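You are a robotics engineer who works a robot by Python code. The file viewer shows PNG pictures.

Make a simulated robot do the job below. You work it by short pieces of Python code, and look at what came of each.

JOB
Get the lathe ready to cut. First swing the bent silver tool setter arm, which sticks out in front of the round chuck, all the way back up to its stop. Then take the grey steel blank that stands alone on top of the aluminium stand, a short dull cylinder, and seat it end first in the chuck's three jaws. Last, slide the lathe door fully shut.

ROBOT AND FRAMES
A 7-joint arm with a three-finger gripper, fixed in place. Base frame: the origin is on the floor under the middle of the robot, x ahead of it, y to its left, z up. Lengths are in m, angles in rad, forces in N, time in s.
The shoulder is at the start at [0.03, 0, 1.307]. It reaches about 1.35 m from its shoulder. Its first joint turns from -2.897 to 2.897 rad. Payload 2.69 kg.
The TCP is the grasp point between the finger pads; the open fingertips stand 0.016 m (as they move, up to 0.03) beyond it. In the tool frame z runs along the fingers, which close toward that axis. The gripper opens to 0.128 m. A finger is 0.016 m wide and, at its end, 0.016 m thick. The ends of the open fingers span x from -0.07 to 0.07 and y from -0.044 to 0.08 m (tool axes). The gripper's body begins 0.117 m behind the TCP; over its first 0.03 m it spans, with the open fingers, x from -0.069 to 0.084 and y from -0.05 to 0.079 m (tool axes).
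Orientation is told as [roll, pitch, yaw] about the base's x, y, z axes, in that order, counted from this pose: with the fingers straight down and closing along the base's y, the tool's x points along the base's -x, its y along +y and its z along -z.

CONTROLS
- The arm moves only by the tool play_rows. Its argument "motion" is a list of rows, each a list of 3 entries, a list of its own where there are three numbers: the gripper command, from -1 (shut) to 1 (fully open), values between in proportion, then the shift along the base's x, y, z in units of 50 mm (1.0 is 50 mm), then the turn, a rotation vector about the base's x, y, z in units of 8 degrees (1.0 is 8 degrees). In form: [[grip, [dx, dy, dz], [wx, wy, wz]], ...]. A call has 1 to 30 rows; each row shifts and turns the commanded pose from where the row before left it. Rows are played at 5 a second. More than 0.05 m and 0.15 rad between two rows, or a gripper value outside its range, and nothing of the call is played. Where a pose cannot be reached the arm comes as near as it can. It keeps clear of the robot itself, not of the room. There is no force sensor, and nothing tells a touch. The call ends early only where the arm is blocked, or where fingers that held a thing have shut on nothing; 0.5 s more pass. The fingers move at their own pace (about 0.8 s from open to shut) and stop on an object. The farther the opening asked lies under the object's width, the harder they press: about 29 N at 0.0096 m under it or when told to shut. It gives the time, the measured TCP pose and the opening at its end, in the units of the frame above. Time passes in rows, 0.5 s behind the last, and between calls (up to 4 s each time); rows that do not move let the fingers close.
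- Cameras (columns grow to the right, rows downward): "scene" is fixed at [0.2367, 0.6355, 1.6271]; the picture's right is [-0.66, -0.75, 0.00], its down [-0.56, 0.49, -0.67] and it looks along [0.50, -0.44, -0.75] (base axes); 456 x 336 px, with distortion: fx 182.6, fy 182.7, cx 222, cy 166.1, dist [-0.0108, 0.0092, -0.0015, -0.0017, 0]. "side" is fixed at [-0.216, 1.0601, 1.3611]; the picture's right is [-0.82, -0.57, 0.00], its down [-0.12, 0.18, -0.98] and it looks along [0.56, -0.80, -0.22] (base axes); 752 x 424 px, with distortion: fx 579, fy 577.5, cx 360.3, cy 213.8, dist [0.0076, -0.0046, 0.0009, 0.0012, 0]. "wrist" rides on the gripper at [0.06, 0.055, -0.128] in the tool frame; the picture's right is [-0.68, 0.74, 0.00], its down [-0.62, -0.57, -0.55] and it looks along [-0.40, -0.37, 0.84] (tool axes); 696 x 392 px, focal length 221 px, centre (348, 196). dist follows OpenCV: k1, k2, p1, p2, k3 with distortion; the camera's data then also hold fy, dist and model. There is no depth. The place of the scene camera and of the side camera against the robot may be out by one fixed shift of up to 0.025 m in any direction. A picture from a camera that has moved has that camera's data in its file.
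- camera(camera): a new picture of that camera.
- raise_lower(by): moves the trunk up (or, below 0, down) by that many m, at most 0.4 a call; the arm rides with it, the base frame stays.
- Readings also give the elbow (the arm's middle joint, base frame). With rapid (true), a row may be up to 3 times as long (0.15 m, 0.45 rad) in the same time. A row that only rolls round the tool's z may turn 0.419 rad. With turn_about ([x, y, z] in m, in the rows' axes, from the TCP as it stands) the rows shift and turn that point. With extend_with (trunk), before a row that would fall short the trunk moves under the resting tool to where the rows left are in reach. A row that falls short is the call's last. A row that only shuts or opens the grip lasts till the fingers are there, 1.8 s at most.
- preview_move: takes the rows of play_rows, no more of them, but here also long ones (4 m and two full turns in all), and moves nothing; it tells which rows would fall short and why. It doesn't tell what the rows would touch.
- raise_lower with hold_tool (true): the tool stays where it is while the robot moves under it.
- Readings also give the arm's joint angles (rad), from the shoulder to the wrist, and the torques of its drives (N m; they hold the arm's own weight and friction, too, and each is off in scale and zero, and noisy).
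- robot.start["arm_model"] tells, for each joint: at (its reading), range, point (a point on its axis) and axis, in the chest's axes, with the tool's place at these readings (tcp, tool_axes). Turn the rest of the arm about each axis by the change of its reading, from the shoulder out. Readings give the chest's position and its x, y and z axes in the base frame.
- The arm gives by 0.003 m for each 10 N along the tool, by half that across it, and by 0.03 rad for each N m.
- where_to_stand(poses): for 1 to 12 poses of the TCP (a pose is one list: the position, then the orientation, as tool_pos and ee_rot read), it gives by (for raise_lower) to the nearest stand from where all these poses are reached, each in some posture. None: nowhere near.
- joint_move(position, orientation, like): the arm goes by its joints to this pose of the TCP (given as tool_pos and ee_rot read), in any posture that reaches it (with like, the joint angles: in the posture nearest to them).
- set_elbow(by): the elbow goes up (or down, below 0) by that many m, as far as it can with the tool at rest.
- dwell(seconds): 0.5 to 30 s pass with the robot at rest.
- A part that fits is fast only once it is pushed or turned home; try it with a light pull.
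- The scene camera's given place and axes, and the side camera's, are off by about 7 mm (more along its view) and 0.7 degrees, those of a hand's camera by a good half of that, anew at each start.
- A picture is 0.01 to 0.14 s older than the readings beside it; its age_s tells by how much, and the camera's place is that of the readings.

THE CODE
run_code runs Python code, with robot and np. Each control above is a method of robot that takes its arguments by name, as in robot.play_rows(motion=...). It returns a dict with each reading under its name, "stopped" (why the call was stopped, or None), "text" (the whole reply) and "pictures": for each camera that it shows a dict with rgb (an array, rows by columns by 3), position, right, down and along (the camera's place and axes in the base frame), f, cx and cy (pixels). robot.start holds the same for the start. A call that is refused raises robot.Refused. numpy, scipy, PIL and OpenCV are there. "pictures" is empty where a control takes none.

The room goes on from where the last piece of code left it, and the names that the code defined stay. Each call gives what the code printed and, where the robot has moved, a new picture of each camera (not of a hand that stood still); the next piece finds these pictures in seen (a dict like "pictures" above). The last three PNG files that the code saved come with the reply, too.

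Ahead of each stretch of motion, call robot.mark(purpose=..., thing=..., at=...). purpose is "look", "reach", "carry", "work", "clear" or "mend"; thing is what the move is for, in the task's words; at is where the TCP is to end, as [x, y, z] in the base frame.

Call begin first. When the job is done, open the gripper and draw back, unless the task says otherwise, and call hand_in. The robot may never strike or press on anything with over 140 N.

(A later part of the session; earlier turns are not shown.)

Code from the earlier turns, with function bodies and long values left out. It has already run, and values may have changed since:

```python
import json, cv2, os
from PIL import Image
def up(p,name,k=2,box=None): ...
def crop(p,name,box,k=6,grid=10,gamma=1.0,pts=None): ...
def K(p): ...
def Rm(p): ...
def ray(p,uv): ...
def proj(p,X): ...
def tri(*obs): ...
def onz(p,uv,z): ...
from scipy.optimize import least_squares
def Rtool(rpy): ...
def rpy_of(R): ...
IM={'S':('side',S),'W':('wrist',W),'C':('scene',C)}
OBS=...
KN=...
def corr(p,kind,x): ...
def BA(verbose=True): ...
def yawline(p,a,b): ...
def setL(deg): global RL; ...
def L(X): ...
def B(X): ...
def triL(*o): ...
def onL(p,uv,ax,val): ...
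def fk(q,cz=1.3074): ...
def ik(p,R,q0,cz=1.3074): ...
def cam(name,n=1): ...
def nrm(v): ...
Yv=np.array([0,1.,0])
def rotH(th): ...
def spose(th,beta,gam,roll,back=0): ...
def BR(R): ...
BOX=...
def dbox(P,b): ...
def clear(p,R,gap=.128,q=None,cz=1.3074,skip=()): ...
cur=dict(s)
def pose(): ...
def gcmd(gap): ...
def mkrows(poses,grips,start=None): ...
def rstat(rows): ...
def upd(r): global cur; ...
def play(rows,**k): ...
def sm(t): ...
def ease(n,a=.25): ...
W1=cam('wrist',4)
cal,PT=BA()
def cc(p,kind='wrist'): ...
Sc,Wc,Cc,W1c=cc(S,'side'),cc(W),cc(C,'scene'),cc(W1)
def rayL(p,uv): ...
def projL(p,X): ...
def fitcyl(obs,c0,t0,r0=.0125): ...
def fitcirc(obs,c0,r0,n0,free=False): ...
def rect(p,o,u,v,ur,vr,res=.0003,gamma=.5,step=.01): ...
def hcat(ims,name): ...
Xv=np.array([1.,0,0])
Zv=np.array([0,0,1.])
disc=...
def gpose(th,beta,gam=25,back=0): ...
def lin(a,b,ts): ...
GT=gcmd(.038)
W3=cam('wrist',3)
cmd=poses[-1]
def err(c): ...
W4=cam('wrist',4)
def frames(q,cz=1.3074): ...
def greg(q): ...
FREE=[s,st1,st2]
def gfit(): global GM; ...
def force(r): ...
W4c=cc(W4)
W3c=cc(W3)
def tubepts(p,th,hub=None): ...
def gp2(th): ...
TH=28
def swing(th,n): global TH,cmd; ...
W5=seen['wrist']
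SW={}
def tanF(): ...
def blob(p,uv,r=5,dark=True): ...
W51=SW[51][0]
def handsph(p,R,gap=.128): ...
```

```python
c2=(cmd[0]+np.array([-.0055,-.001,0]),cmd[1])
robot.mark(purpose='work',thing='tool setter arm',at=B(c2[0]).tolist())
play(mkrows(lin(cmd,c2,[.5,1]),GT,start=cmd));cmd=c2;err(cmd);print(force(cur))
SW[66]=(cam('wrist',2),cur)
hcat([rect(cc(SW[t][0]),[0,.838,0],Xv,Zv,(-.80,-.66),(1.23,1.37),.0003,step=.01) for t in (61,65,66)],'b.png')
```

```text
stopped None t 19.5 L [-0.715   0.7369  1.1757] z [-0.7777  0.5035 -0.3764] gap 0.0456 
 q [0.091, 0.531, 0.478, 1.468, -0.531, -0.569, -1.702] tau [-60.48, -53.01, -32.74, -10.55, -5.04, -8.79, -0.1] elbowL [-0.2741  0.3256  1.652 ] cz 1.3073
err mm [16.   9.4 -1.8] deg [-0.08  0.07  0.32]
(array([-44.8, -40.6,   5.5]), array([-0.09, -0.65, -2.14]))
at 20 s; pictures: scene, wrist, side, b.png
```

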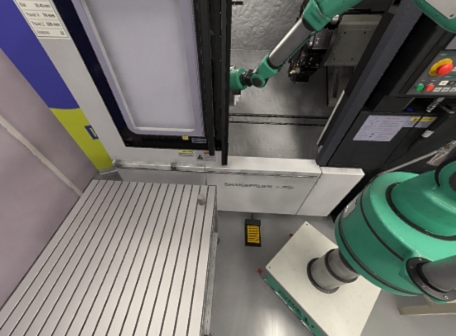

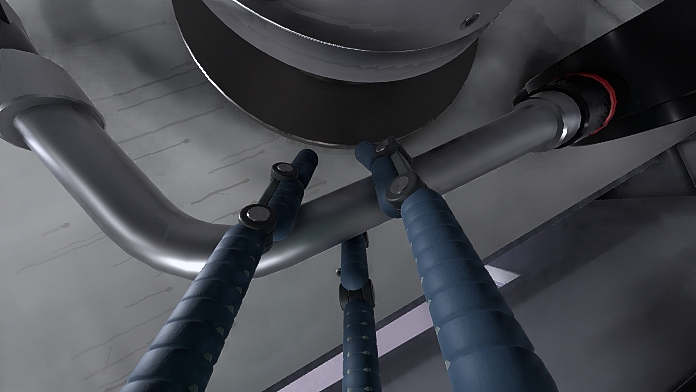

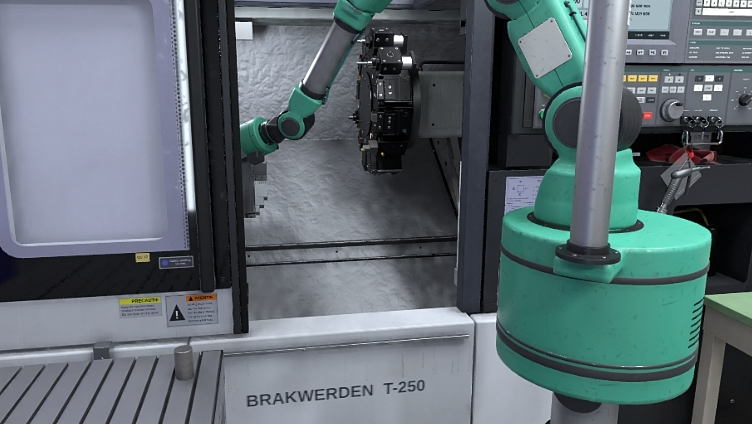

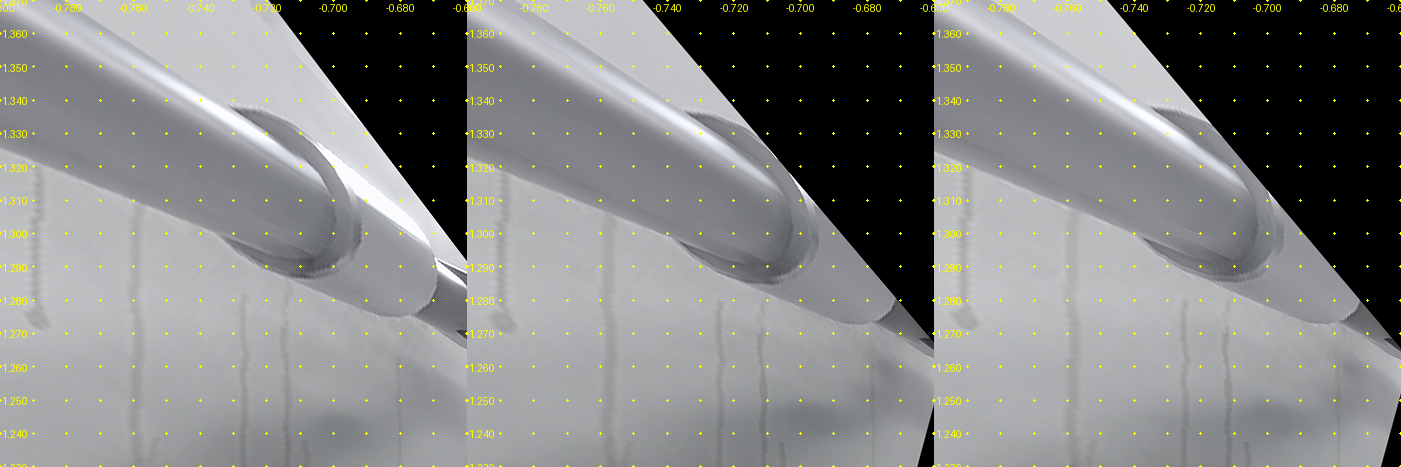

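```python
p,R=pose();z=R[:,2]
p0=p+np.array([.001,-.001,0])
GO=gcmd(.066)
poses=[(p0,R),(p0-z*.001,R),(p0-z*.002,R),(p0-z*.003,R),(p0-z*.004,R)]+[(p0-z*(.004+.17*t)+np.array([.035,.02,-.05])*sm((t-.35)/.65)*t,R) for t in ease(9,.33)]
print([clear(*a,.066) for a in poses])
rows=mkrows(poses,[GT]+[GO]*13,start=cmd);print(rstat(rows))
robot.mark(purpose='clear',thing='tool setter arm',at=B(poses[-1][0]).tolist())
play(rows);cmd=poses[-1];err(cmd)
W6=cam('wrist',4);S6=cam('side',3);st6=cur;FREE.append(cur)
crop(W6,'a.png',(0,0,696,392),2.4,grid=50,gamma=.6,pts=tubepts(cc(W6),62))
```

```text
[('chuck', np.float64(0.008)), ('chuck', np.float64(0.009)), ('chuck', np.float64(0.009)), ('chuck', np.float64(0.01)), ('chuck', np.float64(0.01)), ('chuck', np.float64(0.013)), ('chuck', np.float64(0.021)), ('chuck', np.float64(0.035)), ('ljamb', np.float64(0.051)), ('door', np.float64(0.058)), ('chuck', np.float64(0.068)), ('chuck', np.float64(0.077)), ('chuck', np.float64(0.087)), ('chuck', np.float64(0.091))]
(14, np.float64(0.0348), np.float64(0.006))
stopped None t 22.7 L [-0.5426  0.6679  1.1911] z [-0.7782  0.5051 -0.3732] gap 0.0654 
 q [0.244, 0.257, 0.597, 1.789, -0.637, -0.756, -1.731] tau [-1.35, -37.67, -25.86, -6.58, 0.43, -1.87, -0.43] elbowL [-0.1788  0.2854  1.7214] cz 1.3072
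err mm [ 1.1 -0.4 -0.1] deg [0.27 0.06 0.02]
at 23 s; pictures: scene, wrist, side, a.png
```

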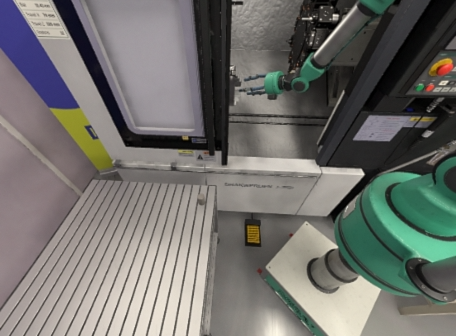

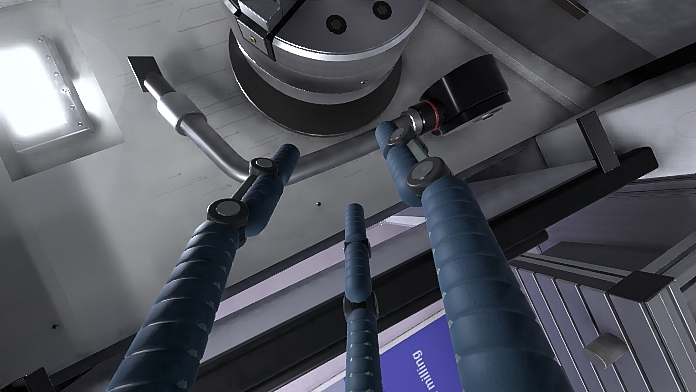

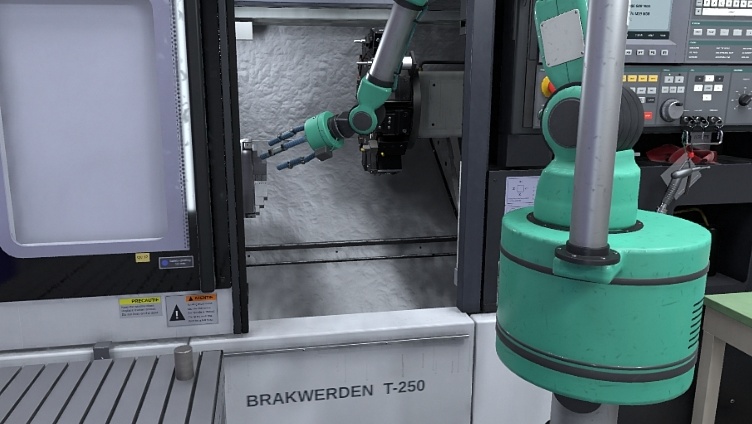

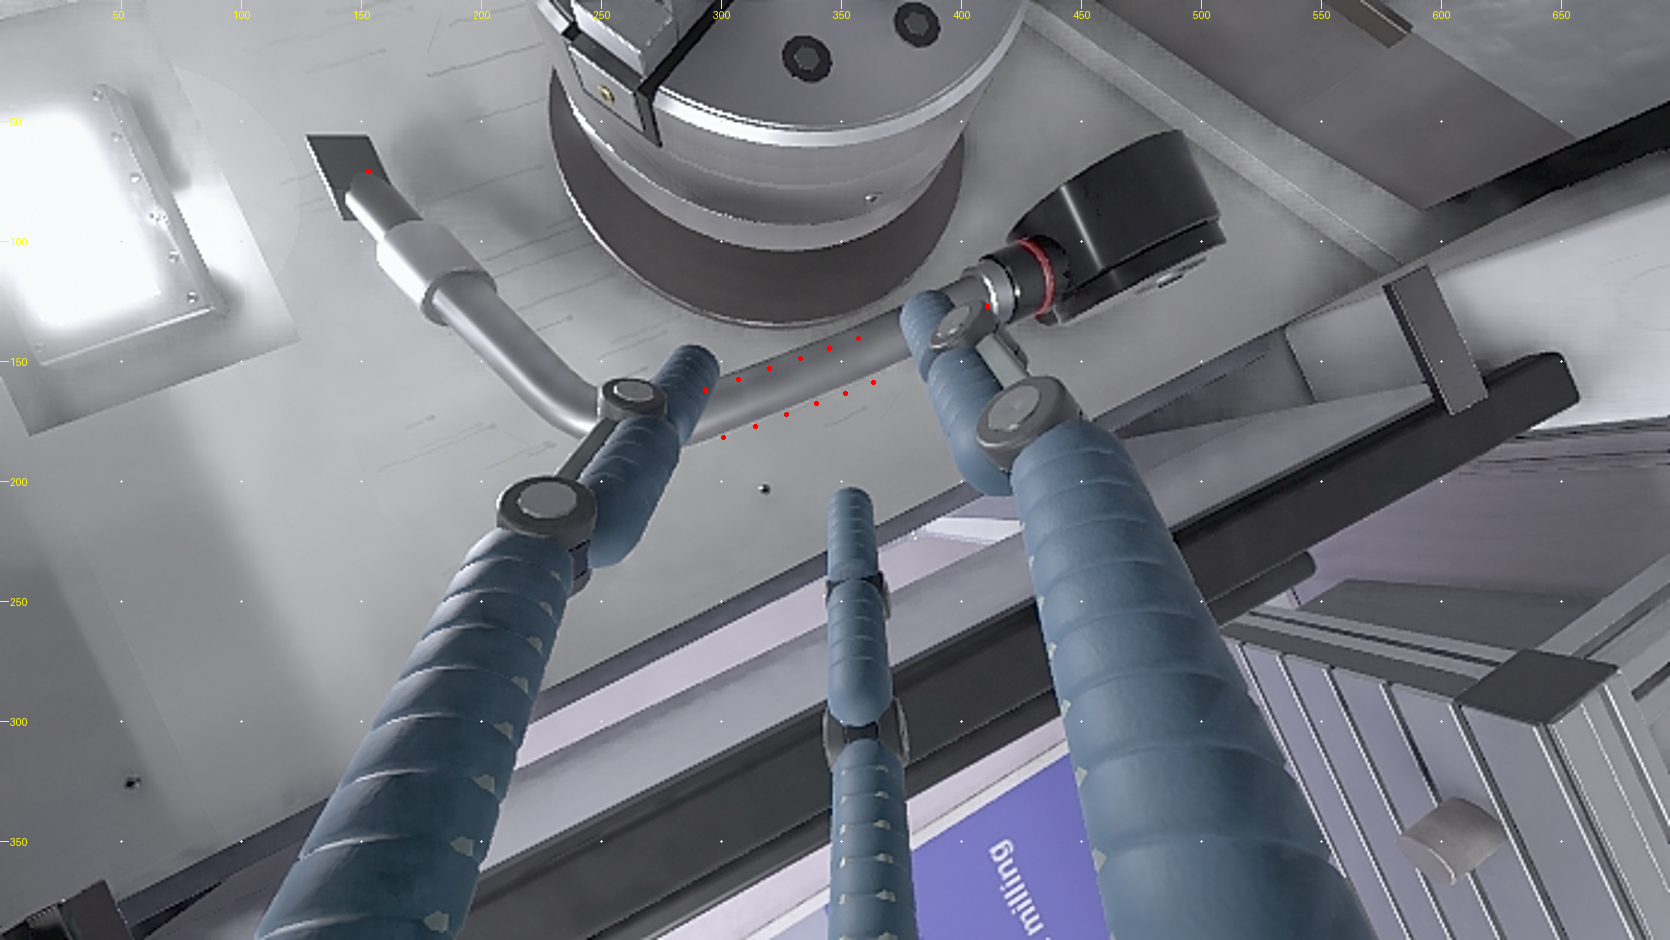

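```python
hcat([rect(cc(p),[0,.838,0],Xv,Zv,(-.80,-.66),(1.23,1.37),.0003,step=.01) for p in (SW[61][0],SW[66][0],W6)],'a.png')
crop(W4,'b.png',(255,0,440,170),7,gamma=.55)
crop(W6,'c.png',(560,260,696,392),8,gamma=.6)
```

```text
at 23 s; pictures: a.png, b.png, c.png
```

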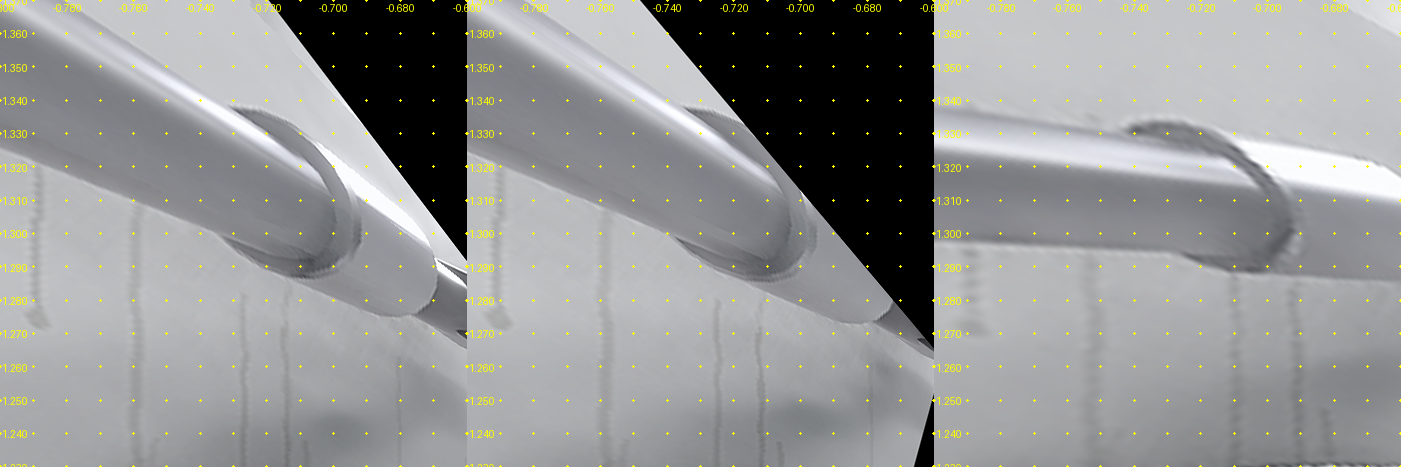

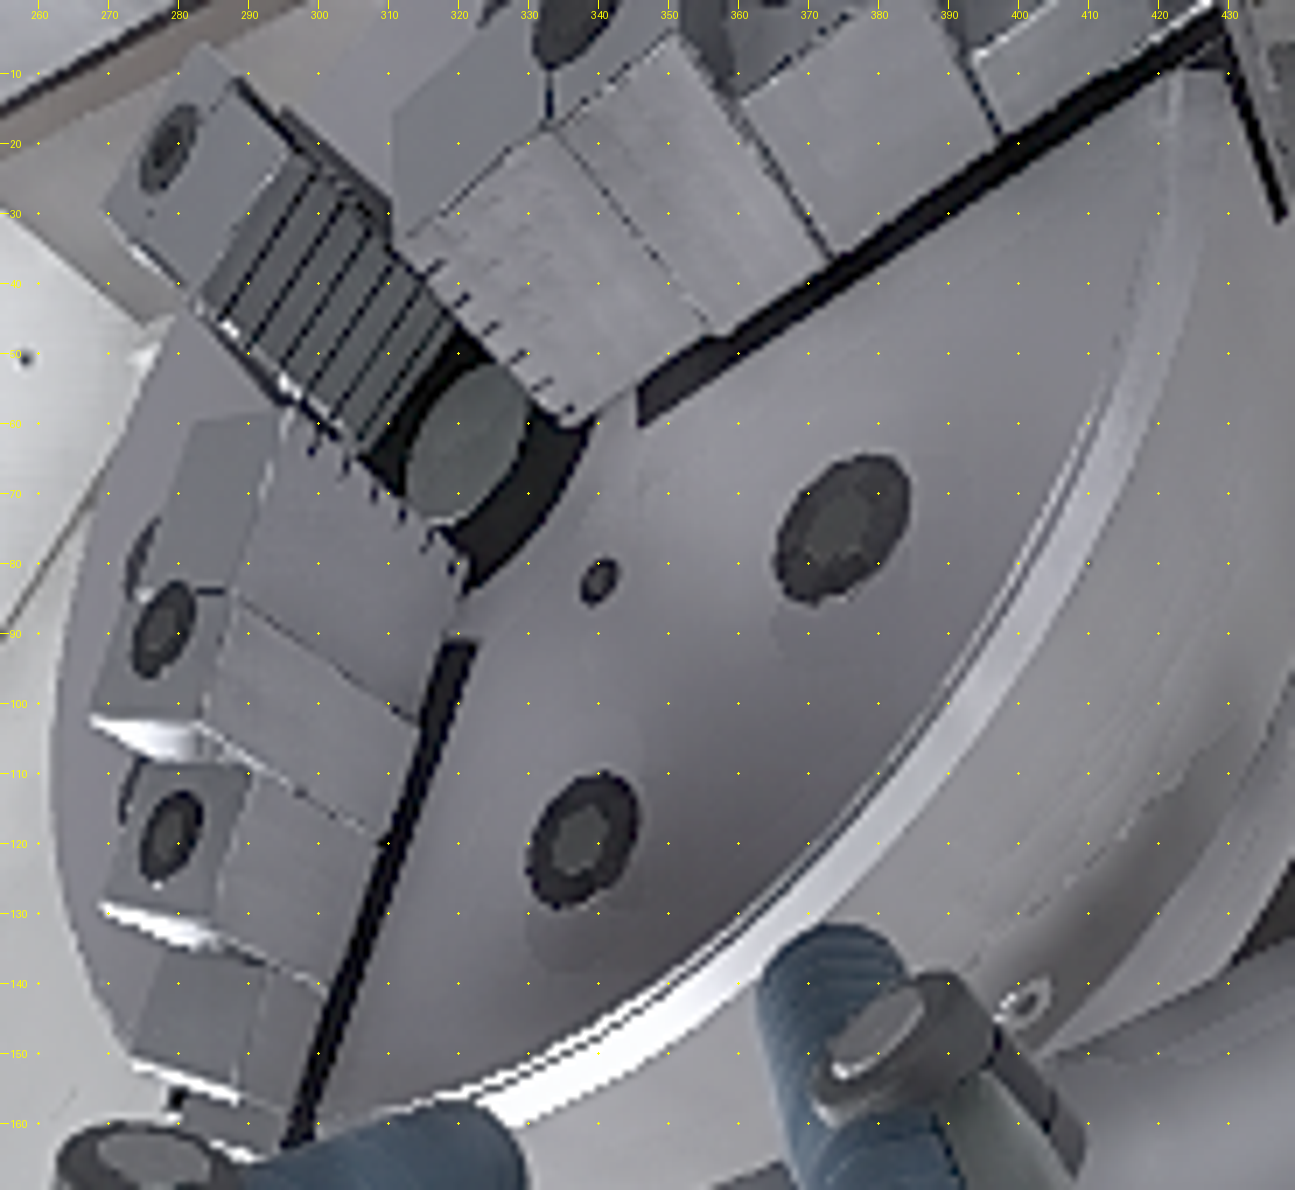

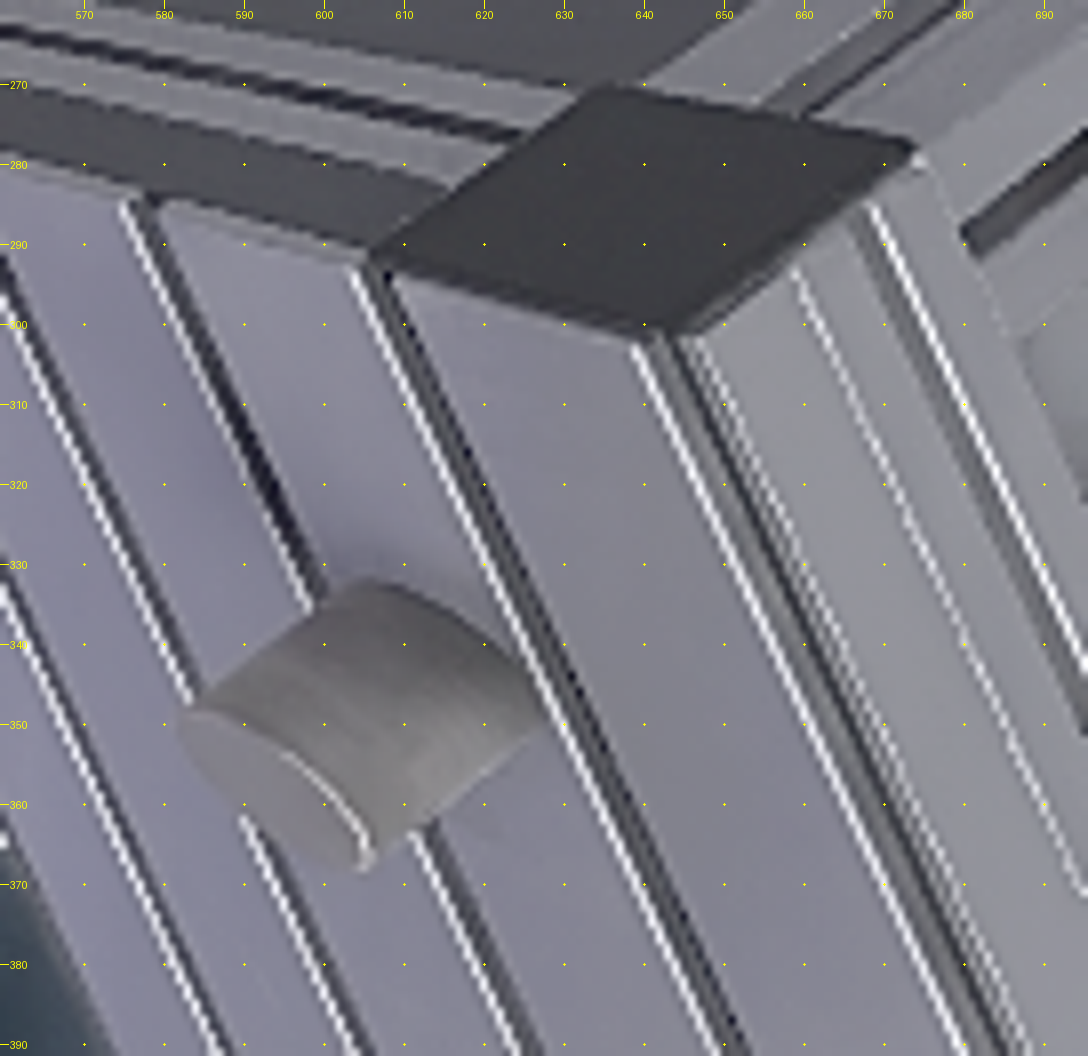

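```python
for k,p in dict(W3=W3,W4=W4,W5=W5,W6=W6,W51=W51).items(): IM[k]=('wrist',p)
def bb(k,uv,r): return blob(IM[k][1],uv,r)
OBS['chole'].update({'W3':(441.7,191),'W4':(400.7,142.7),'W51':(413,73.3),'W6':(363,82)})
OBS['nip'].update({'W51':(217.5,36),'W6':(252,39)})
OBS['blanktop']['W6']=(593.8,358)
OBS.update({'nip2':{'W1':(396.5,70.5),'W3':(408.7,91.3)},
'bolt1':{'W1':(380,152),'W4':(337.7,119.5),'W5':bb('W5',(334.5,99),14),'W6':bb('W6',(335.5,24),14)},
'bolt2':{'W4':(375,75),'W5':bb('W5',(379,53),16),'W6':(381.5,9.7)},
'small':{'W4':(340,82.5),'W5':bb('W5',(339,58.5),6),'W1':(373,133.8)},
'wall1':{'W1':bb('W1',(492.5,227.3),5),'W3':bb('W3',(542,304),7),'W5':bb('W5',(404,278),7),'W6':bb('W6',(318,203),5)},
'wall2':{'W1':bb('W1',(453.7,307),5),'W4':bb('W4',(330,343),5),'W6':bb('W6',(54,325),7)},
'jt1':{'W1':(345.5,154.5),'W4':(277.8,89.3)},'jt2':{'W1':(351.7,167.8),'W4':(279,118.7)},
'jb1':{'W3':(327,151),'W4':(278.5,20.7)},'jl1':{'W1':(354.5,102),'W3':(351.3,132.3)},'jl2':{'W1':(366.2,90),'W3':(366.7,117.3)}})
def fproj(p,X):
    c=(np.atleast_2d(X)-p['position'])@Rm(p).T;x=c[:,0]/c[:,2];y=c[:,1]/c[:,2]
    if 'dist' in p:
        k1,k2,p1,p2,k3=p['dist'];r=x*x+y*y;f=1+k1*r+k2*r*r
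        x,y=x*f+2*p1*x*y+p2*(r+2*x*x),y*f+p1*(r+2*y*y)+2*p2*x*y
    return np.c_[x*p['f']+p['cx'],y*p.get('fy',p['f'])+p['cy']]
def BA(show=()):
    names=list(OBS);ws=[k for k in IM if IM[k][0]=='wrist'];n0=18+6*len(ws)
    X0=[tri(*[(cc(IM[k][1],IM[k][0]),v) for k,v in OBS[n].items()])[0] for n in names]
    sig=np.array([.015]*3+[.01]*3+[.015]*3+[.01]*3+[.003]*3+[.006]*3+([.0005]*3+[.002]*3)*len(ws))
    idx={k:([i for i,n in enumerate(names) if k in OBS[n]],np.array([OBS[n][k] for n in names if k in OBS[n]])) for k in IM}
    def cams(x):
        o={}
        for k,(kind,p) in IM.items():
            c=x[:18].copy()
            if k in ws: j=18+6*ws.index(k);c[12:]+=x[j:j+6]
            o[k]=corr(p,kind,c)
        return o
    def res(x):
        cm=cams(x);P=x[n0:].reshape(-1,3);r=[x[:n0]/sig]
        for k,(i,v) in idx.items():
            if len(i): r.append(((fproj(cm[k],P[i])-v)/.5).ravel())
        for X,o in KN:
            for k,v in o.items(): r.append((fproj(cm[k],X)[0]-v)/.7)
        return np.concatenate(r)
    r=least_squares(res,np.r_[cal,np.zeros(n0-18),np.ravel(X0)],loss='soft_l1',x_scale=.01,max_nfev=40)
    x=r.x;PT=dict(zip(names,x[n0:].reshape(-1,3)));cm=cams(x)
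    sd=np.sqrt(np.diag(np.linalg.inv(r.jac.T@r.jac)))
    print(x[:18].reshape(3,6),r.cost,'sd wrist',sd[12:18])
    for n in show: print(n,L(PT[n]),{k:np.round(fproj(cm[k],PT[n])[0]-v,1).tolist() for k,v in OBS[n].items()})
    return x[:18],PT,cm
cal,PT,CM=BA(list(OBS))
```

```text
[[-0.0016 -0.0089 -0.0079  0.002  -0.0018 -0.0037]
 [-0.0034  0.0054 -0.0089 -0.0007 -0.0043 -0.0079]
 [ 0.0014  0.0021  0.0054  0.011  -0.0039 -0.0109]] 267.9118002935948 sd wrist [0.0014 0.0018 0.0014 0.0034 0.0033 0.004 ]
yel [-0.8809  0.5113  0.9619] {'S': [-0.3, -0.2], 'W': [-0.3, -0.2], 'C': [0.1, -0.1]}
blue [-0.8305  0.5114  0.9451] {'S': [-0.1, -0.1], 'W': [-0.1, -0.0], 'C': [-0.0, 0.1]}
prec [-0.8954  0.5104  0.8517] {'S': [-0.0, -0.1], 'W': [-0.1, 0.0], 'C': [-0.0, 0.2]}
excl [-0.8113  0.5084  0.8094] {'S': [-0.1, -0.1], 'W': [-0.2, -0.1], 'C': [-0.1, -0.0]}
screw [-0.6937  0.5074  0.8957] {'S': [0.2, 0.0], 'W': [0.2, 0.1], 'C': [-0.0, 0.2]}
blanktop [-0.7552  0.1879  0.8631] {'S': [0.5, 0.3], 'W': [0.0, -0.1], 'C': [0.0, -0.4], 'W6': [-0.3, 0.0]}
slot1 [-0.7338  0.2979  0.8032] {'S': [0.1, -0.0], 'W': [0.2, 0.2], 'C': [0.1, 0.6]}
seam [-0.0333  0.4864  0.7385] {'S': [0.2, -0.1], 'W': [0.3, -0.1], 'C': [-0.0, -0.3]}
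corner [0.2449 0.4937 0.7258] {'W': [-0.1, 0.1], 'C': [-0.3, 0.2]}
corner2 [0.2406 0.5417 0.732 ] {'W': [-0.1, 0.1], 'C': [-0.2, 0.2]}
cornerb [0.2373 0.4883 0.1627] {'W': [-0.3, 0.0], 'C': [-0.5, 0.1]}
seamb [-0.0266  0.489   0.1627] {'W': [-0.0, 0.0], 'C': [-0.0, 0.0]}
basescrew [-0.0233  0.3298  0.3231] {'W': [0.1, -0.0], 'C': [0.2, -0.0]}
red [-0.0641  0.3456  0.0682] {'W': [0.2, 0.0], 'C': [0.4, -0.0]}
pedal [-0.3916  0.3377  0.0638] {'W': [0.1, 0.0], 'C': [0.1, 0.0]}
paper [0.0622 0.544  1.1247] {'S': [-0.1, 0.0], 'C': [0.1, -0.0]}
paperb [0.0669 0.544  0.9644] {'W': [0.1, -0.1], 'C': [0.2, -0.2]}
dot [-0.3473  0.9365  0.8229] {'S': [0.0, -0.0], 'W': [-0.1, -0.0], 'C': [-0.2, -0.1]}
nip [-0.6222  0.8446  1.1969] {'S': [0.2, -0.3], 'W': [0.1, -0.2], 'W51': [0.1, -0.1], 'W6': [-0.3, 0.1]}
tip [-0.3613  0.9532  1.1694] {'S': [-0.5, 0.1], 'W': [-0.3, -0.1], 'C': [0.1, -0.1]}
brass [-0.1891  0.9561  1.1433] {'S': [-0.2, 0.8], 'W': [0.6, 0.5], 'W1': [-0.2, 0.1]}
insert [-0.2574  0.9481  1.1618] {'S': [0.1, 0.3], 'W': [0.1, 0.2], 'C': [0.1, 0.1], 'W1': [-0.0, 0.1]}
tlow [-0.1133  0.9939  1.0835] {'S': [-0.4, -0.9], 'W': [0.5, 0.1], 'W1': [-0.2, -0.1]}
tb1 [-0.1288  0.9036  1.2263] {'S': [-0.1, -0.4], 'W': [0.0, -0.1], 'C': [0.0, 0.1], 'W1': [-0.0, -0.0]}
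tb2 [-0.1293  0.8897  1.2764] {'S': [0.6, 0.5], 'W': [-0.1, 0.0], 'W1': [0.1, 0.1]}
drill [-0.2792  0.9232  1.4358] {'S': [0.3, 0.2], 'C': [0.3, -0.2], 'W1': [0.2, -0.0]}
drill2 [-0.2676  1.0365  1.5093] {'S': [0.2, 0.0], 'W1': [0.1, -0.0]}
chole [-0.666   0.7852  1.0874] {'W': [-0.2, 0.1], 'W1': [0.1, -0.8], 'W3': [0.2, 0.3], 'W4': [-0.1, -0.1], 'W51': [0.0, -0.0], 'W6': [-0.1, 0.0]}
nip2 [-0.6193  0.8402  0.9773] {'W1': [-0.1, 0.0], 'W3': [0.1, -0.0]}
bolt1 [-0.6112  0.8248  1.1137] {'W1': [0.2, 0.2], 'W4': [0.7, 0.3], 'W5': [-0.8, -1.6], 'W6': [-0.0, 0.1]}
bolt2 [-0.6115  0.8252  1.0592] {'W4': [0.1, -0.1], 'W5': [-0.0, 0.2], 'W6': [0.1, -0.1]}
small [-0.61    0.8578  1.0866] {'W4': [0.1, -0.1], 'W5': [-0.0, 0.1], 'W1': [-0.0, 0.1]}
wall1 [-0.7748  0.6682  1.2015] {'W1': [-0.1, -0.3], 'W3': [-0.2, -0.0], 'W5': [0.2, -0.1], 'W6': [-0.2, 1.4]}
wall2 [-1.1757  0.7583  1.9519] {'W1': [-0.7, 48.9], 'W4': [-29.4, 0.8], 'W6': [6.7, -31.4]}
jt1 [-0.5513  0.8444  1.1264] {'W1': [0.4, 0.2], 'W4': [-0.1, -0.1]}
jt2 [-0.5853  0.8722  1.1597] {'W1': [0.2, 0.0], 'W4': [-0.1, -0.1]}
jb1 [-0.5721  0.9671  1.0863] {'W3': [0.1, 0.0], 'W4': [-0.1, -0.0]}
jl1 [-0.5696  0.8779  1.0368] {'W1': [-0.2, -0.1], 'W3': [0.1, 0.0]}
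jl2 [-0.5821  0.8651  1.0144] {'W1': [-0.1, -0.0], 'W3': [0.1, 0.0]}
at 23 s; pictures: none, as the robot has not moved
```

```python
del OBS['wall2']['W6'];del OBS['jt1'];del OBS['bolt1']['W5']
cal,PT,CM=BA(['blanktop','nip','nip2','bolt1','bolt2','small','jb1','jl1','jl2','jt2','wall1','wall2','chole'])
Sc,Cc,Wc,W4c,W6c=CM['S'],CM['C'],CM['W'],CM['W4'],CM['W6']
def circ(c,n,r,k=24):
    n=nrm(n);u=nrm(np.cross(n,[.3,.5,.7]));v=np.cross(n,u);a=np.linspace(0,2*np.pi,k,endpoint=False)
    return np.array(c)+r*(np.cos(a)[:,None]*u+np.sin(a)[:,None]*v)
bt=L(PT['blanktop'])
pts=np.vstack([circ(bt,Zv,.0185),circ(bt-[0,0,.06],Zv,.0185)])
def cropc(p,c,h,k,**kw):
    c=np.round(c).astype(int);crop(p,'t.png',(c[0]-h,c[1]-h,c[0]+h,c[1]+h),k,**kw);return Image.open('t.png').copy()
hcat([cropc(p,projL(p,pts).mean(0),28,10,pts=projL(p,pts),gamma=.8) for p in (Sc,Wc,W6c)],'a.png')
hcat([rect(W4c,[x,0,0],Yv,Zv,(.83,.98),(1.01,1.16),.0002,gamma=.55) for x in (-.611,-.57)],'b.png')
os.remove('t.png')
```

```text
[[ 0.0022 -0.0065 -0.0115  0.0003  0.0009  0.    ]
 [-0.0034  0.0062 -0.0105 -0.0005 -0.0044 -0.0042]
 [ 0.004   0.0025  0.0061  0.0108 -0.0017 -0.0037]] 20.4058358469452 sd wrist [0.0012 0.0017 0.0012 0.0031 0.0024 0.0025]
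blanktop [-0.7558  0.1888  0.8598] {'S': [0.1, 0.3], 'W': [-0.1, 0.1], 'C': [-0.1, -0.5], 'W6': [-0.2, 0.2]}
nip [-0.6244  0.8449  1.1967] {'S': [0.4, -0.3], 'W': [0.2, -0.1], 'W51': [0.1, -0.1], 'W6': [-0.1, 0.1]}
nip2 [-0.6169  0.8356  0.9774] {'W1': [-0.1, 0.0], 'W3': [0.1, 0.0]}
bolt1 [-0.6128  0.8249  1.113 ] {'W1': [-0.2, 0.2], 'W4': [0.2, -0.0], 'W6': [-0.0, -0.0]}
bolt2 [-0.6136  0.8256  1.0582] {'W4': [0.1, -0.1], 'W5': [-0.1, 0.0], 'W6': [0.0, 0.0]}
small [-0.6122  0.8582  1.0859] {'W4': [0.1, -0.0], 'W5': [-0.1, 0.0], 'W1': [0.0, 0.1]}
jb1 [-0.5727  0.965   1.0863] {'W3': [0.0, 0.0], 'W4': [-0.0, -0.0]}
jl1 [-0.5696  0.8747  1.0365] {'W1': [-0.1, -0.0], 'W3': [0.0, 0.0]}
jl2 [-0.5815  0.8617  1.0141] {'W1': [-0.0, -0.0], 'W3': [0.0, 0.0]}
jt2 [-0.5826  0.8637  1.1565] {'W1': [0.2, -0.0], 'W4': [-0.1, -0.0]}
wall1 [-0.7782  0.6681  1.1999] {'W1': [0.0, 0.1], 'W3': [0.0, 0.1], 'W5': [-0.0, -0.5], 'W6': [0.1, 0.2]}
wall2 [-0.7773  0.6682  1.3985] {'W1': [-0.1, 0.1], 'W4': [0.1, -0.0]}
chole [-0.6676  0.7849  1.0862] {'W': [-0.0, -0.2], 'W1': [0.1, -0.7], 'W3': [0.2, 0.1], 'W4': [-0.3, 0.1], 'W51': [-0.1, 0.1], 'W6': [0.2, -0.2]}
at 23 s; pictures: a.png, b.png
```

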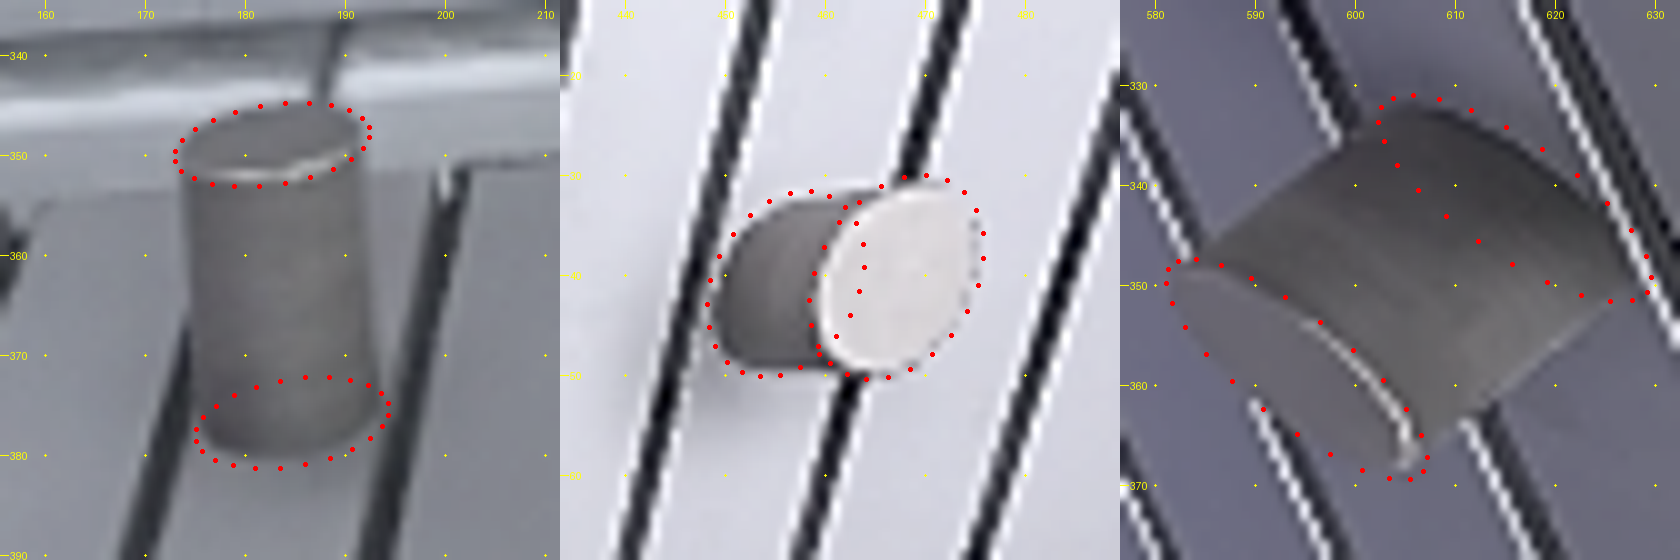

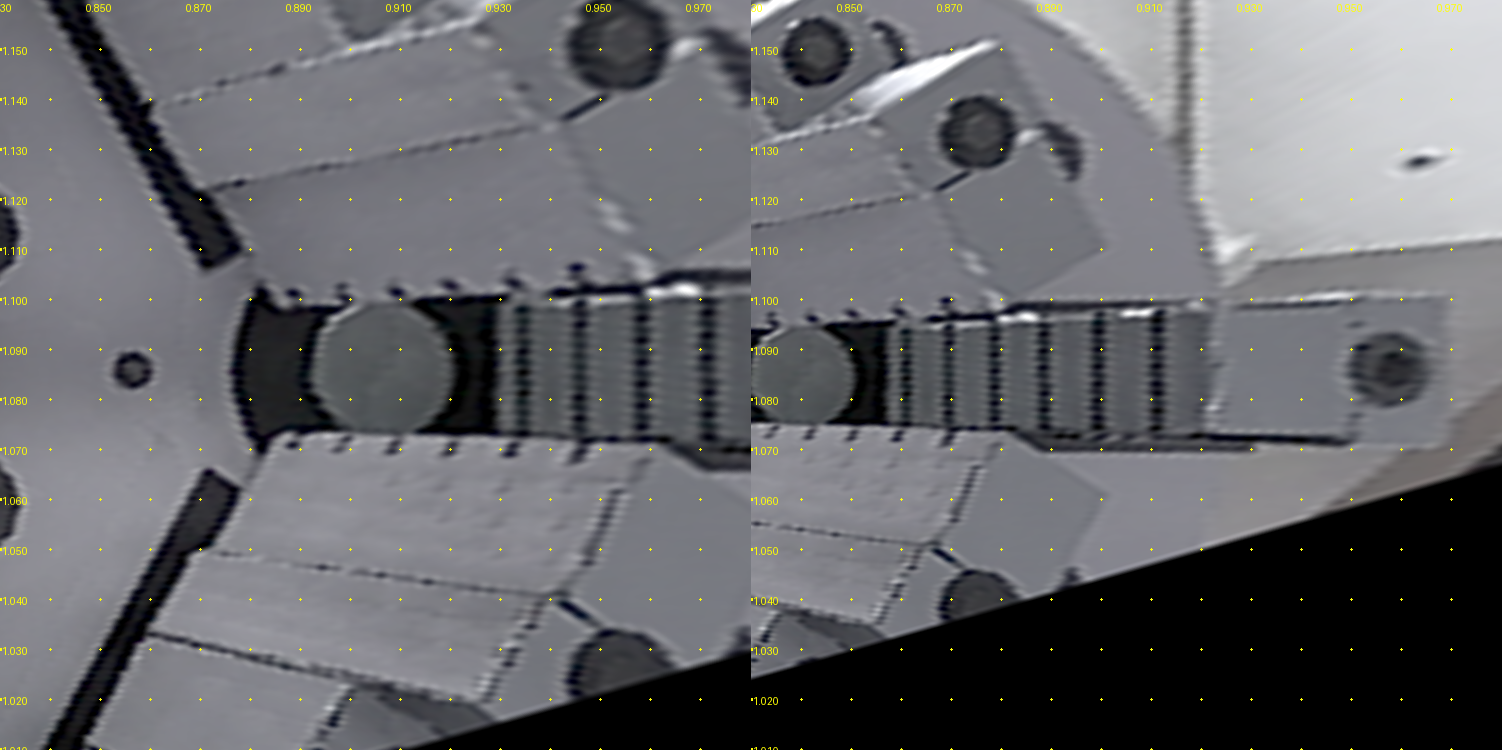

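```python
CH=np.array([-.571,.905,1.0857])
def Rch(c):
    a=np.radians(c);x=np.array([0,np.cos(a),np.sin(a)]);z=-Xv;return np.c_[x,np.cross(z,x),z]
for c in (150,270):
    q,e=ik(B(CH+[.0825,0,0]),BR(Rch(c)),np.array([.5,.8,.5,1,1.8,1.4,-1.5]));print(c,q,round(e,3),L(fk(q)[2][3:6]))
qn=np.array(cur['joint angles'])
pb=bt+[0,0,.0125+.06]
def Rdown(a): 
    a=np.radians(a);x=np.array([np.cos(a),np.sin(a),0]);z=-Zv;return np.c_[x,np.cross(z,x),z]
for a in (0,45,75,90):
    q,e=ik(B(pb),BR(Rdown(a)),np.array([-.5,.5,.5,1.5,0,.6,-1]));print(a,q,round(e,3),'cam',pb+Rdown(a)@[.06,.055,-.128],clear(pb,Rdown(a),.07,q))
```

```text
150 [ 0.5764  1.0837  0.3634  0.9414  1.7243  1.4283 -0.3049] 0.001 [[-0.1295  0.5323  1.4261]
 [-0.1594  0.6734  1.3381]
 [-0.2085  0.9049  1.0857]]
270 [ 0.5764  1.0048  0.5727  0.7666  1.7178  1.4217 -2.3548] 0.0 [[-0.1265  0.518   1.4087]
 [-0.1571  0.6627  1.3272]
 [-0.2085  0.905   1.0856]]
0 [-0.561   0.627   0.5035  1.4138  0.0001  0.5973 -0.2243] 0.001 cam [-0.6958  0.1338  1.0603] ('stand', np.float64(0.093))
45 [-0.561   0.6271  0.5035  1.4137  0.0001  0.5974 -1.0098] 0.0 cam [-0.6745  0.1924  1.0603] ('stand', np.float64(0.093))
75 [-0.561   0.6271  0.5035  1.4137  0.0001  0.5974 -1.5334] 0.0 cam [-0.6872  0.2325  1.0603] ('stand', np.float64(0.093))
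90 [-0.561   0.6272  0.5035  1.4136  0.0001  0.5974 -1.7951] 0.001 cam [-0.7008  0.2488  1.0603] ('stand', np.float64(0.093))
at 23 s; pictures: none, as the robot has not moved
```

```python
from math import comb
def bez(P,t): P=np.array(P,float);n=len(P)-1;return sum(comb(n,i)*t**i*(1-t)**(n-i)*P[i] for i in range(n+1))
def arcs(P,ss):
    T=np.linspace(0,1,400);X=np.array([bez(P,t) for t in T]);d=np.r_[0,np.cumsum(np.linalg.norm(np.diff(X,axis=0),axis=1))]
    return [bez(P,np.interp(u*d[-1],d,T)) for u in ss]
def posik(p,qr):
    o=least_squares(lambda x:np.r_[(fk(np.r_[x,qr[4:]])[0]-B(p))*100,(x-qr[:4])*.1],qr[:4]);return np.r_[o.x,qr[4:]]
RB=Rdown(45);pb=bt+[0,0,.0125+.05]
qb,e=ik(B(pb),BR(RB),np.array([-.5,.5,.5,1.5,0,.6,-1]))
p,R=pose();ss=ease(24,.22)
pts=arcs([p,[-.43,.52,1.16],[-.50,.26,1.12],[pb[0],pb[1],1.06],pb],ss);poses=[]
for t,X in zip(ss,pts):
    w=np.full(7,t);w[4]=1-(1-min(1,t/.35))**2;w[5]=min(1,t/.9)
    q=posik(X,qn+(qb-qn)*w);a,Rr,_=fk(q);Rr=RL@Rr
    k=sm((t-.7)/.25);Rr=lin((X,Rr),(X,RB),[k])[0][1]
    poses.append((X,Rr));print(X,Rr[:,2],clear(X,Rr,.07,q),q.round(2))
rows=mkrows(poses,gcmd(.072),start=cmd);print(rstat(rows),robot.preview_move(motion=rows)['text'])
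```

```text
[-0.5406  0.6652  1.1905] [-0.7709  0.5105 -0.381 ] ('door', np.float64(0.09)) [ 0.24  0.25  0.6   1.8  -0.62 -0.75 -1.73]
[-0.5346  0.6566  1.1888] [-0.749   0.5293 -0.3985] ('door', np.float64(0.089)) [ 0.23  0.23  0.6   1.82 -0.57 -0.73 -1.72]
[-0.5256  0.6419  1.1858] [-0.714   0.5537 -0.4285] ('door', np.float64(0.086)) [ 0.21  0.2   0.6   1.86 -0.48 -0.69 -1.7 ]
[-0.5149  0.6201  1.1814] [-0.6687  0.5748 -0.4716] ('door', np.float64(0.081)) [ 0.17  0.16  0.61  1.91 -0.38 -0.64 -1.67]
[-0.5047  0.5907  1.1756] [-0.6187  0.5826 -0.527 ] ('door', np.float64(0.079)) [ 0.13  0.11  0.6   1.97 -0.26 -0.57 -1.64]
[-0.4976  0.555   1.1685] [-0.5725  0.5692 -0.5901] ('door', np.float64(0.083)) [ 0.08  0.07  0.59  2.02 -0.15 -0.49 -1.6 ]
[-0.4956  0.5187  1.1609] [-0.5386  0.5367 -0.6495] ('door', np.float64(0.084)) [ 0.04  0.04  0.58  2.06 -0.07 -0.41 -1.56]
[-0.4985  0.4826  1.153 ] [-0.5136  0.49   -0.7044] ('door', np.float64(0.083)) [-0.01  0.02  0.57  2.08 -0.02 -0.33 -1.52]
[-0.5058  0.4472  1.1445] [-0.493   0.4334 -0.7544] ('door', np.float64(0.089)) [-0.06  0.02  0.56  2.1  -0.   -0.25 -1.49]
[-0.5171  0.413   1.1355] [-0.4713  0.3725 -0.7995] ('door', np.float64(0.105)) [-0.12  0.02  0.55  2.1   0.   -0.17 -1.45]
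[-0.532   0.3804  1.1258] [-0.4442  0.3125 -0.8397] ('door', np.float64(0.118)) [-0.17  0.03  0.54  2.08  0.   -0.09 -1.41]
[-0.55    0.3497  1.1154] [-0.4112  0.2555 -0.875 ] ('door', np.float64(0.124)) [-0.23  0.05  0.54  2.05  0.   -0.01 -1.37]
[-0.5707  0.3211  1.1041] [-0.3723  0.2032 -0.9056] ('door', np.float64(0.136)) [-0.29  0.09  0.53  2.01  0.    0.07 -1.33]
[-0.5937  0.2947  1.0917] [-0.3283  0.1569 -0.9315] ('handle', np.float64(0.142)) [-0.34  0.13  0.53  1.96  0.    0.15 -1.29]
[-0.6184  0.2706  1.0779] [-0.2801  0.117  -0.9528] ('handle', np.float64(0.144)) [-0.39  0.18  0.53  1.9   0.    0.23 -1.25]
[-0.6445  0.2491  1.0625] [-0.2269  0.0831 -0.9704] ('handle', np.float64(0.15)) [-0.43  0.24  0.52  1.82  0.    0.31 -1.22]
[-0.6712  0.2303  1.045 ] [-0.1443  0.0476 -0.9884] ('handle', np.float64(0.158)) [-0.47  0.31  0.52  1.74  0.    0.39 -1.18]
[-0.6978  0.2144  1.0246] [-0.063   0.0192 -0.9978] ('handle', np.float64(0.168)) [-0.51  0.39  0.51  1.65  0.    0.47 -1.14]
[-0.7228  0.2017  1.0002] [-0.0136  0.0039 -0.9999] ('stand', np.float64(0.161)) [-0.53  0.47  0.51  1.55  0.    0.55 -1.1 ]
[-0.7408  0.1941  0.9754] [-0.0012  0.0003 -1.    ] ('stand', np.float64(0.136)) [-0.55  0.54  0.5   1.49  0.    0.59 -1.07]
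[-0.7508  0.1904  0.9533] [-0.  0. -1.] ('stand', np.float64(0.114)) [-0.56  0.58  0.5   1.45  0.    0.59 -1.04]
[-0.7548  0.1891  0.9363] [-0.  0. -1.] ('stand', np.float64(0.097)) [-0.56  0.62  0.51  1.42  0.    0.59 -1.02]
[-0.7558  0.1888  0.9258] [-0.  0. -1.] ('stand', np.float64(0.087)) [-0.56  0.63  0.51  1.41  0.    0.59 -1.01]
[-0.7558  0.1888  0.9223] [-0.  0. -1.] ('stand', np.float64(0.083)) [-0.56  0.64  0.51  1.41  0.    0.59 -1.01]
(24, np.float64(0.0371), np.float64(0.133)) every row is in reach
at 23 s; pictures: scene, wrist, side
```

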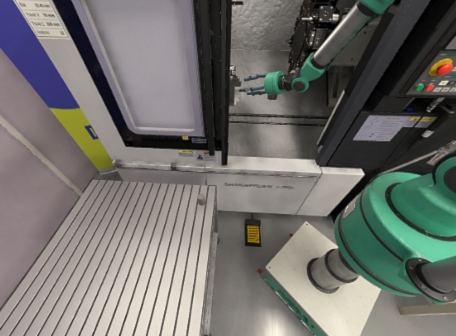

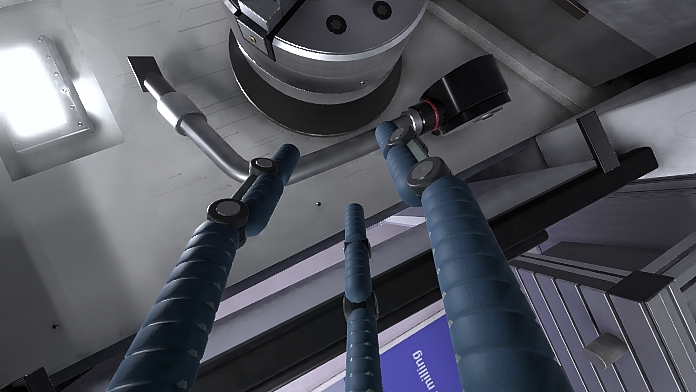

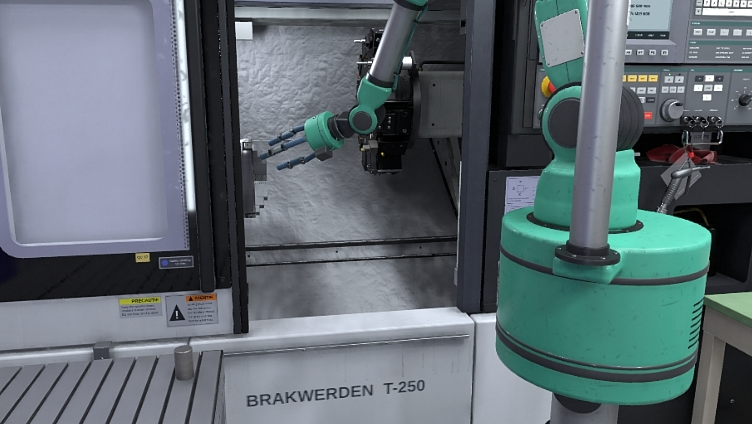

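```python
rows=mkrows(poses,GO,start=cmd)
robot.mark(purpose='reach',thing='steel blank',at=B(bt+[0,0,.0125]).tolist())
play(rows);cmd=poses[-1];err(cmd)
W7=cam('wrist',4);S7=cam('side',4);C7=cam('scene',3);st7=cur;FREE.append(cur)
pts=np.vstack([circ(bt,Zv,.0175),circ(bt-[0,0,.06],Zv,.0175)])
def tips(r,z=.0295):
    p=L(np.array(r['tool_pos']));R=RL@Rtool(r['ee_rot']);rr=r['finger_gap']/2+.008
    return np.array([p+R@[rr*np.cos(a),rr*np.sin(a),z] for a in np.radians([90,210,330])])
crop(W7,'a.png',(260,80,440,240),6,pts=projL(cc(W7),np.vstack([pts,tips(cur)])))
crop(S7,'b.png',(140,290,230,395),9,pts=projL(Sc,np.vstack([pts,tips(cur)])))
```

```text
stopped None t 27.8 L [-0.7556  0.187   0.9217] z [ 0.005   0.0035 -1.    ] gap 0.0654 
 q [-0.564, 0.667, 0.44, 1.456, -0.009, 0.581, -0.997] tau [0.81, -48.79, -27.48, -5.89, 0.08, -0.03, -0.46] elbowL [-0.4501  0.1184  1.605 ] cz 1.3039
err mm [ 0.2 -1.9 -0.6] deg [ 0.2  -0.28 -0.1 ]
at 28 s; pictures: scene, wrist, side, a.png, b.png
```

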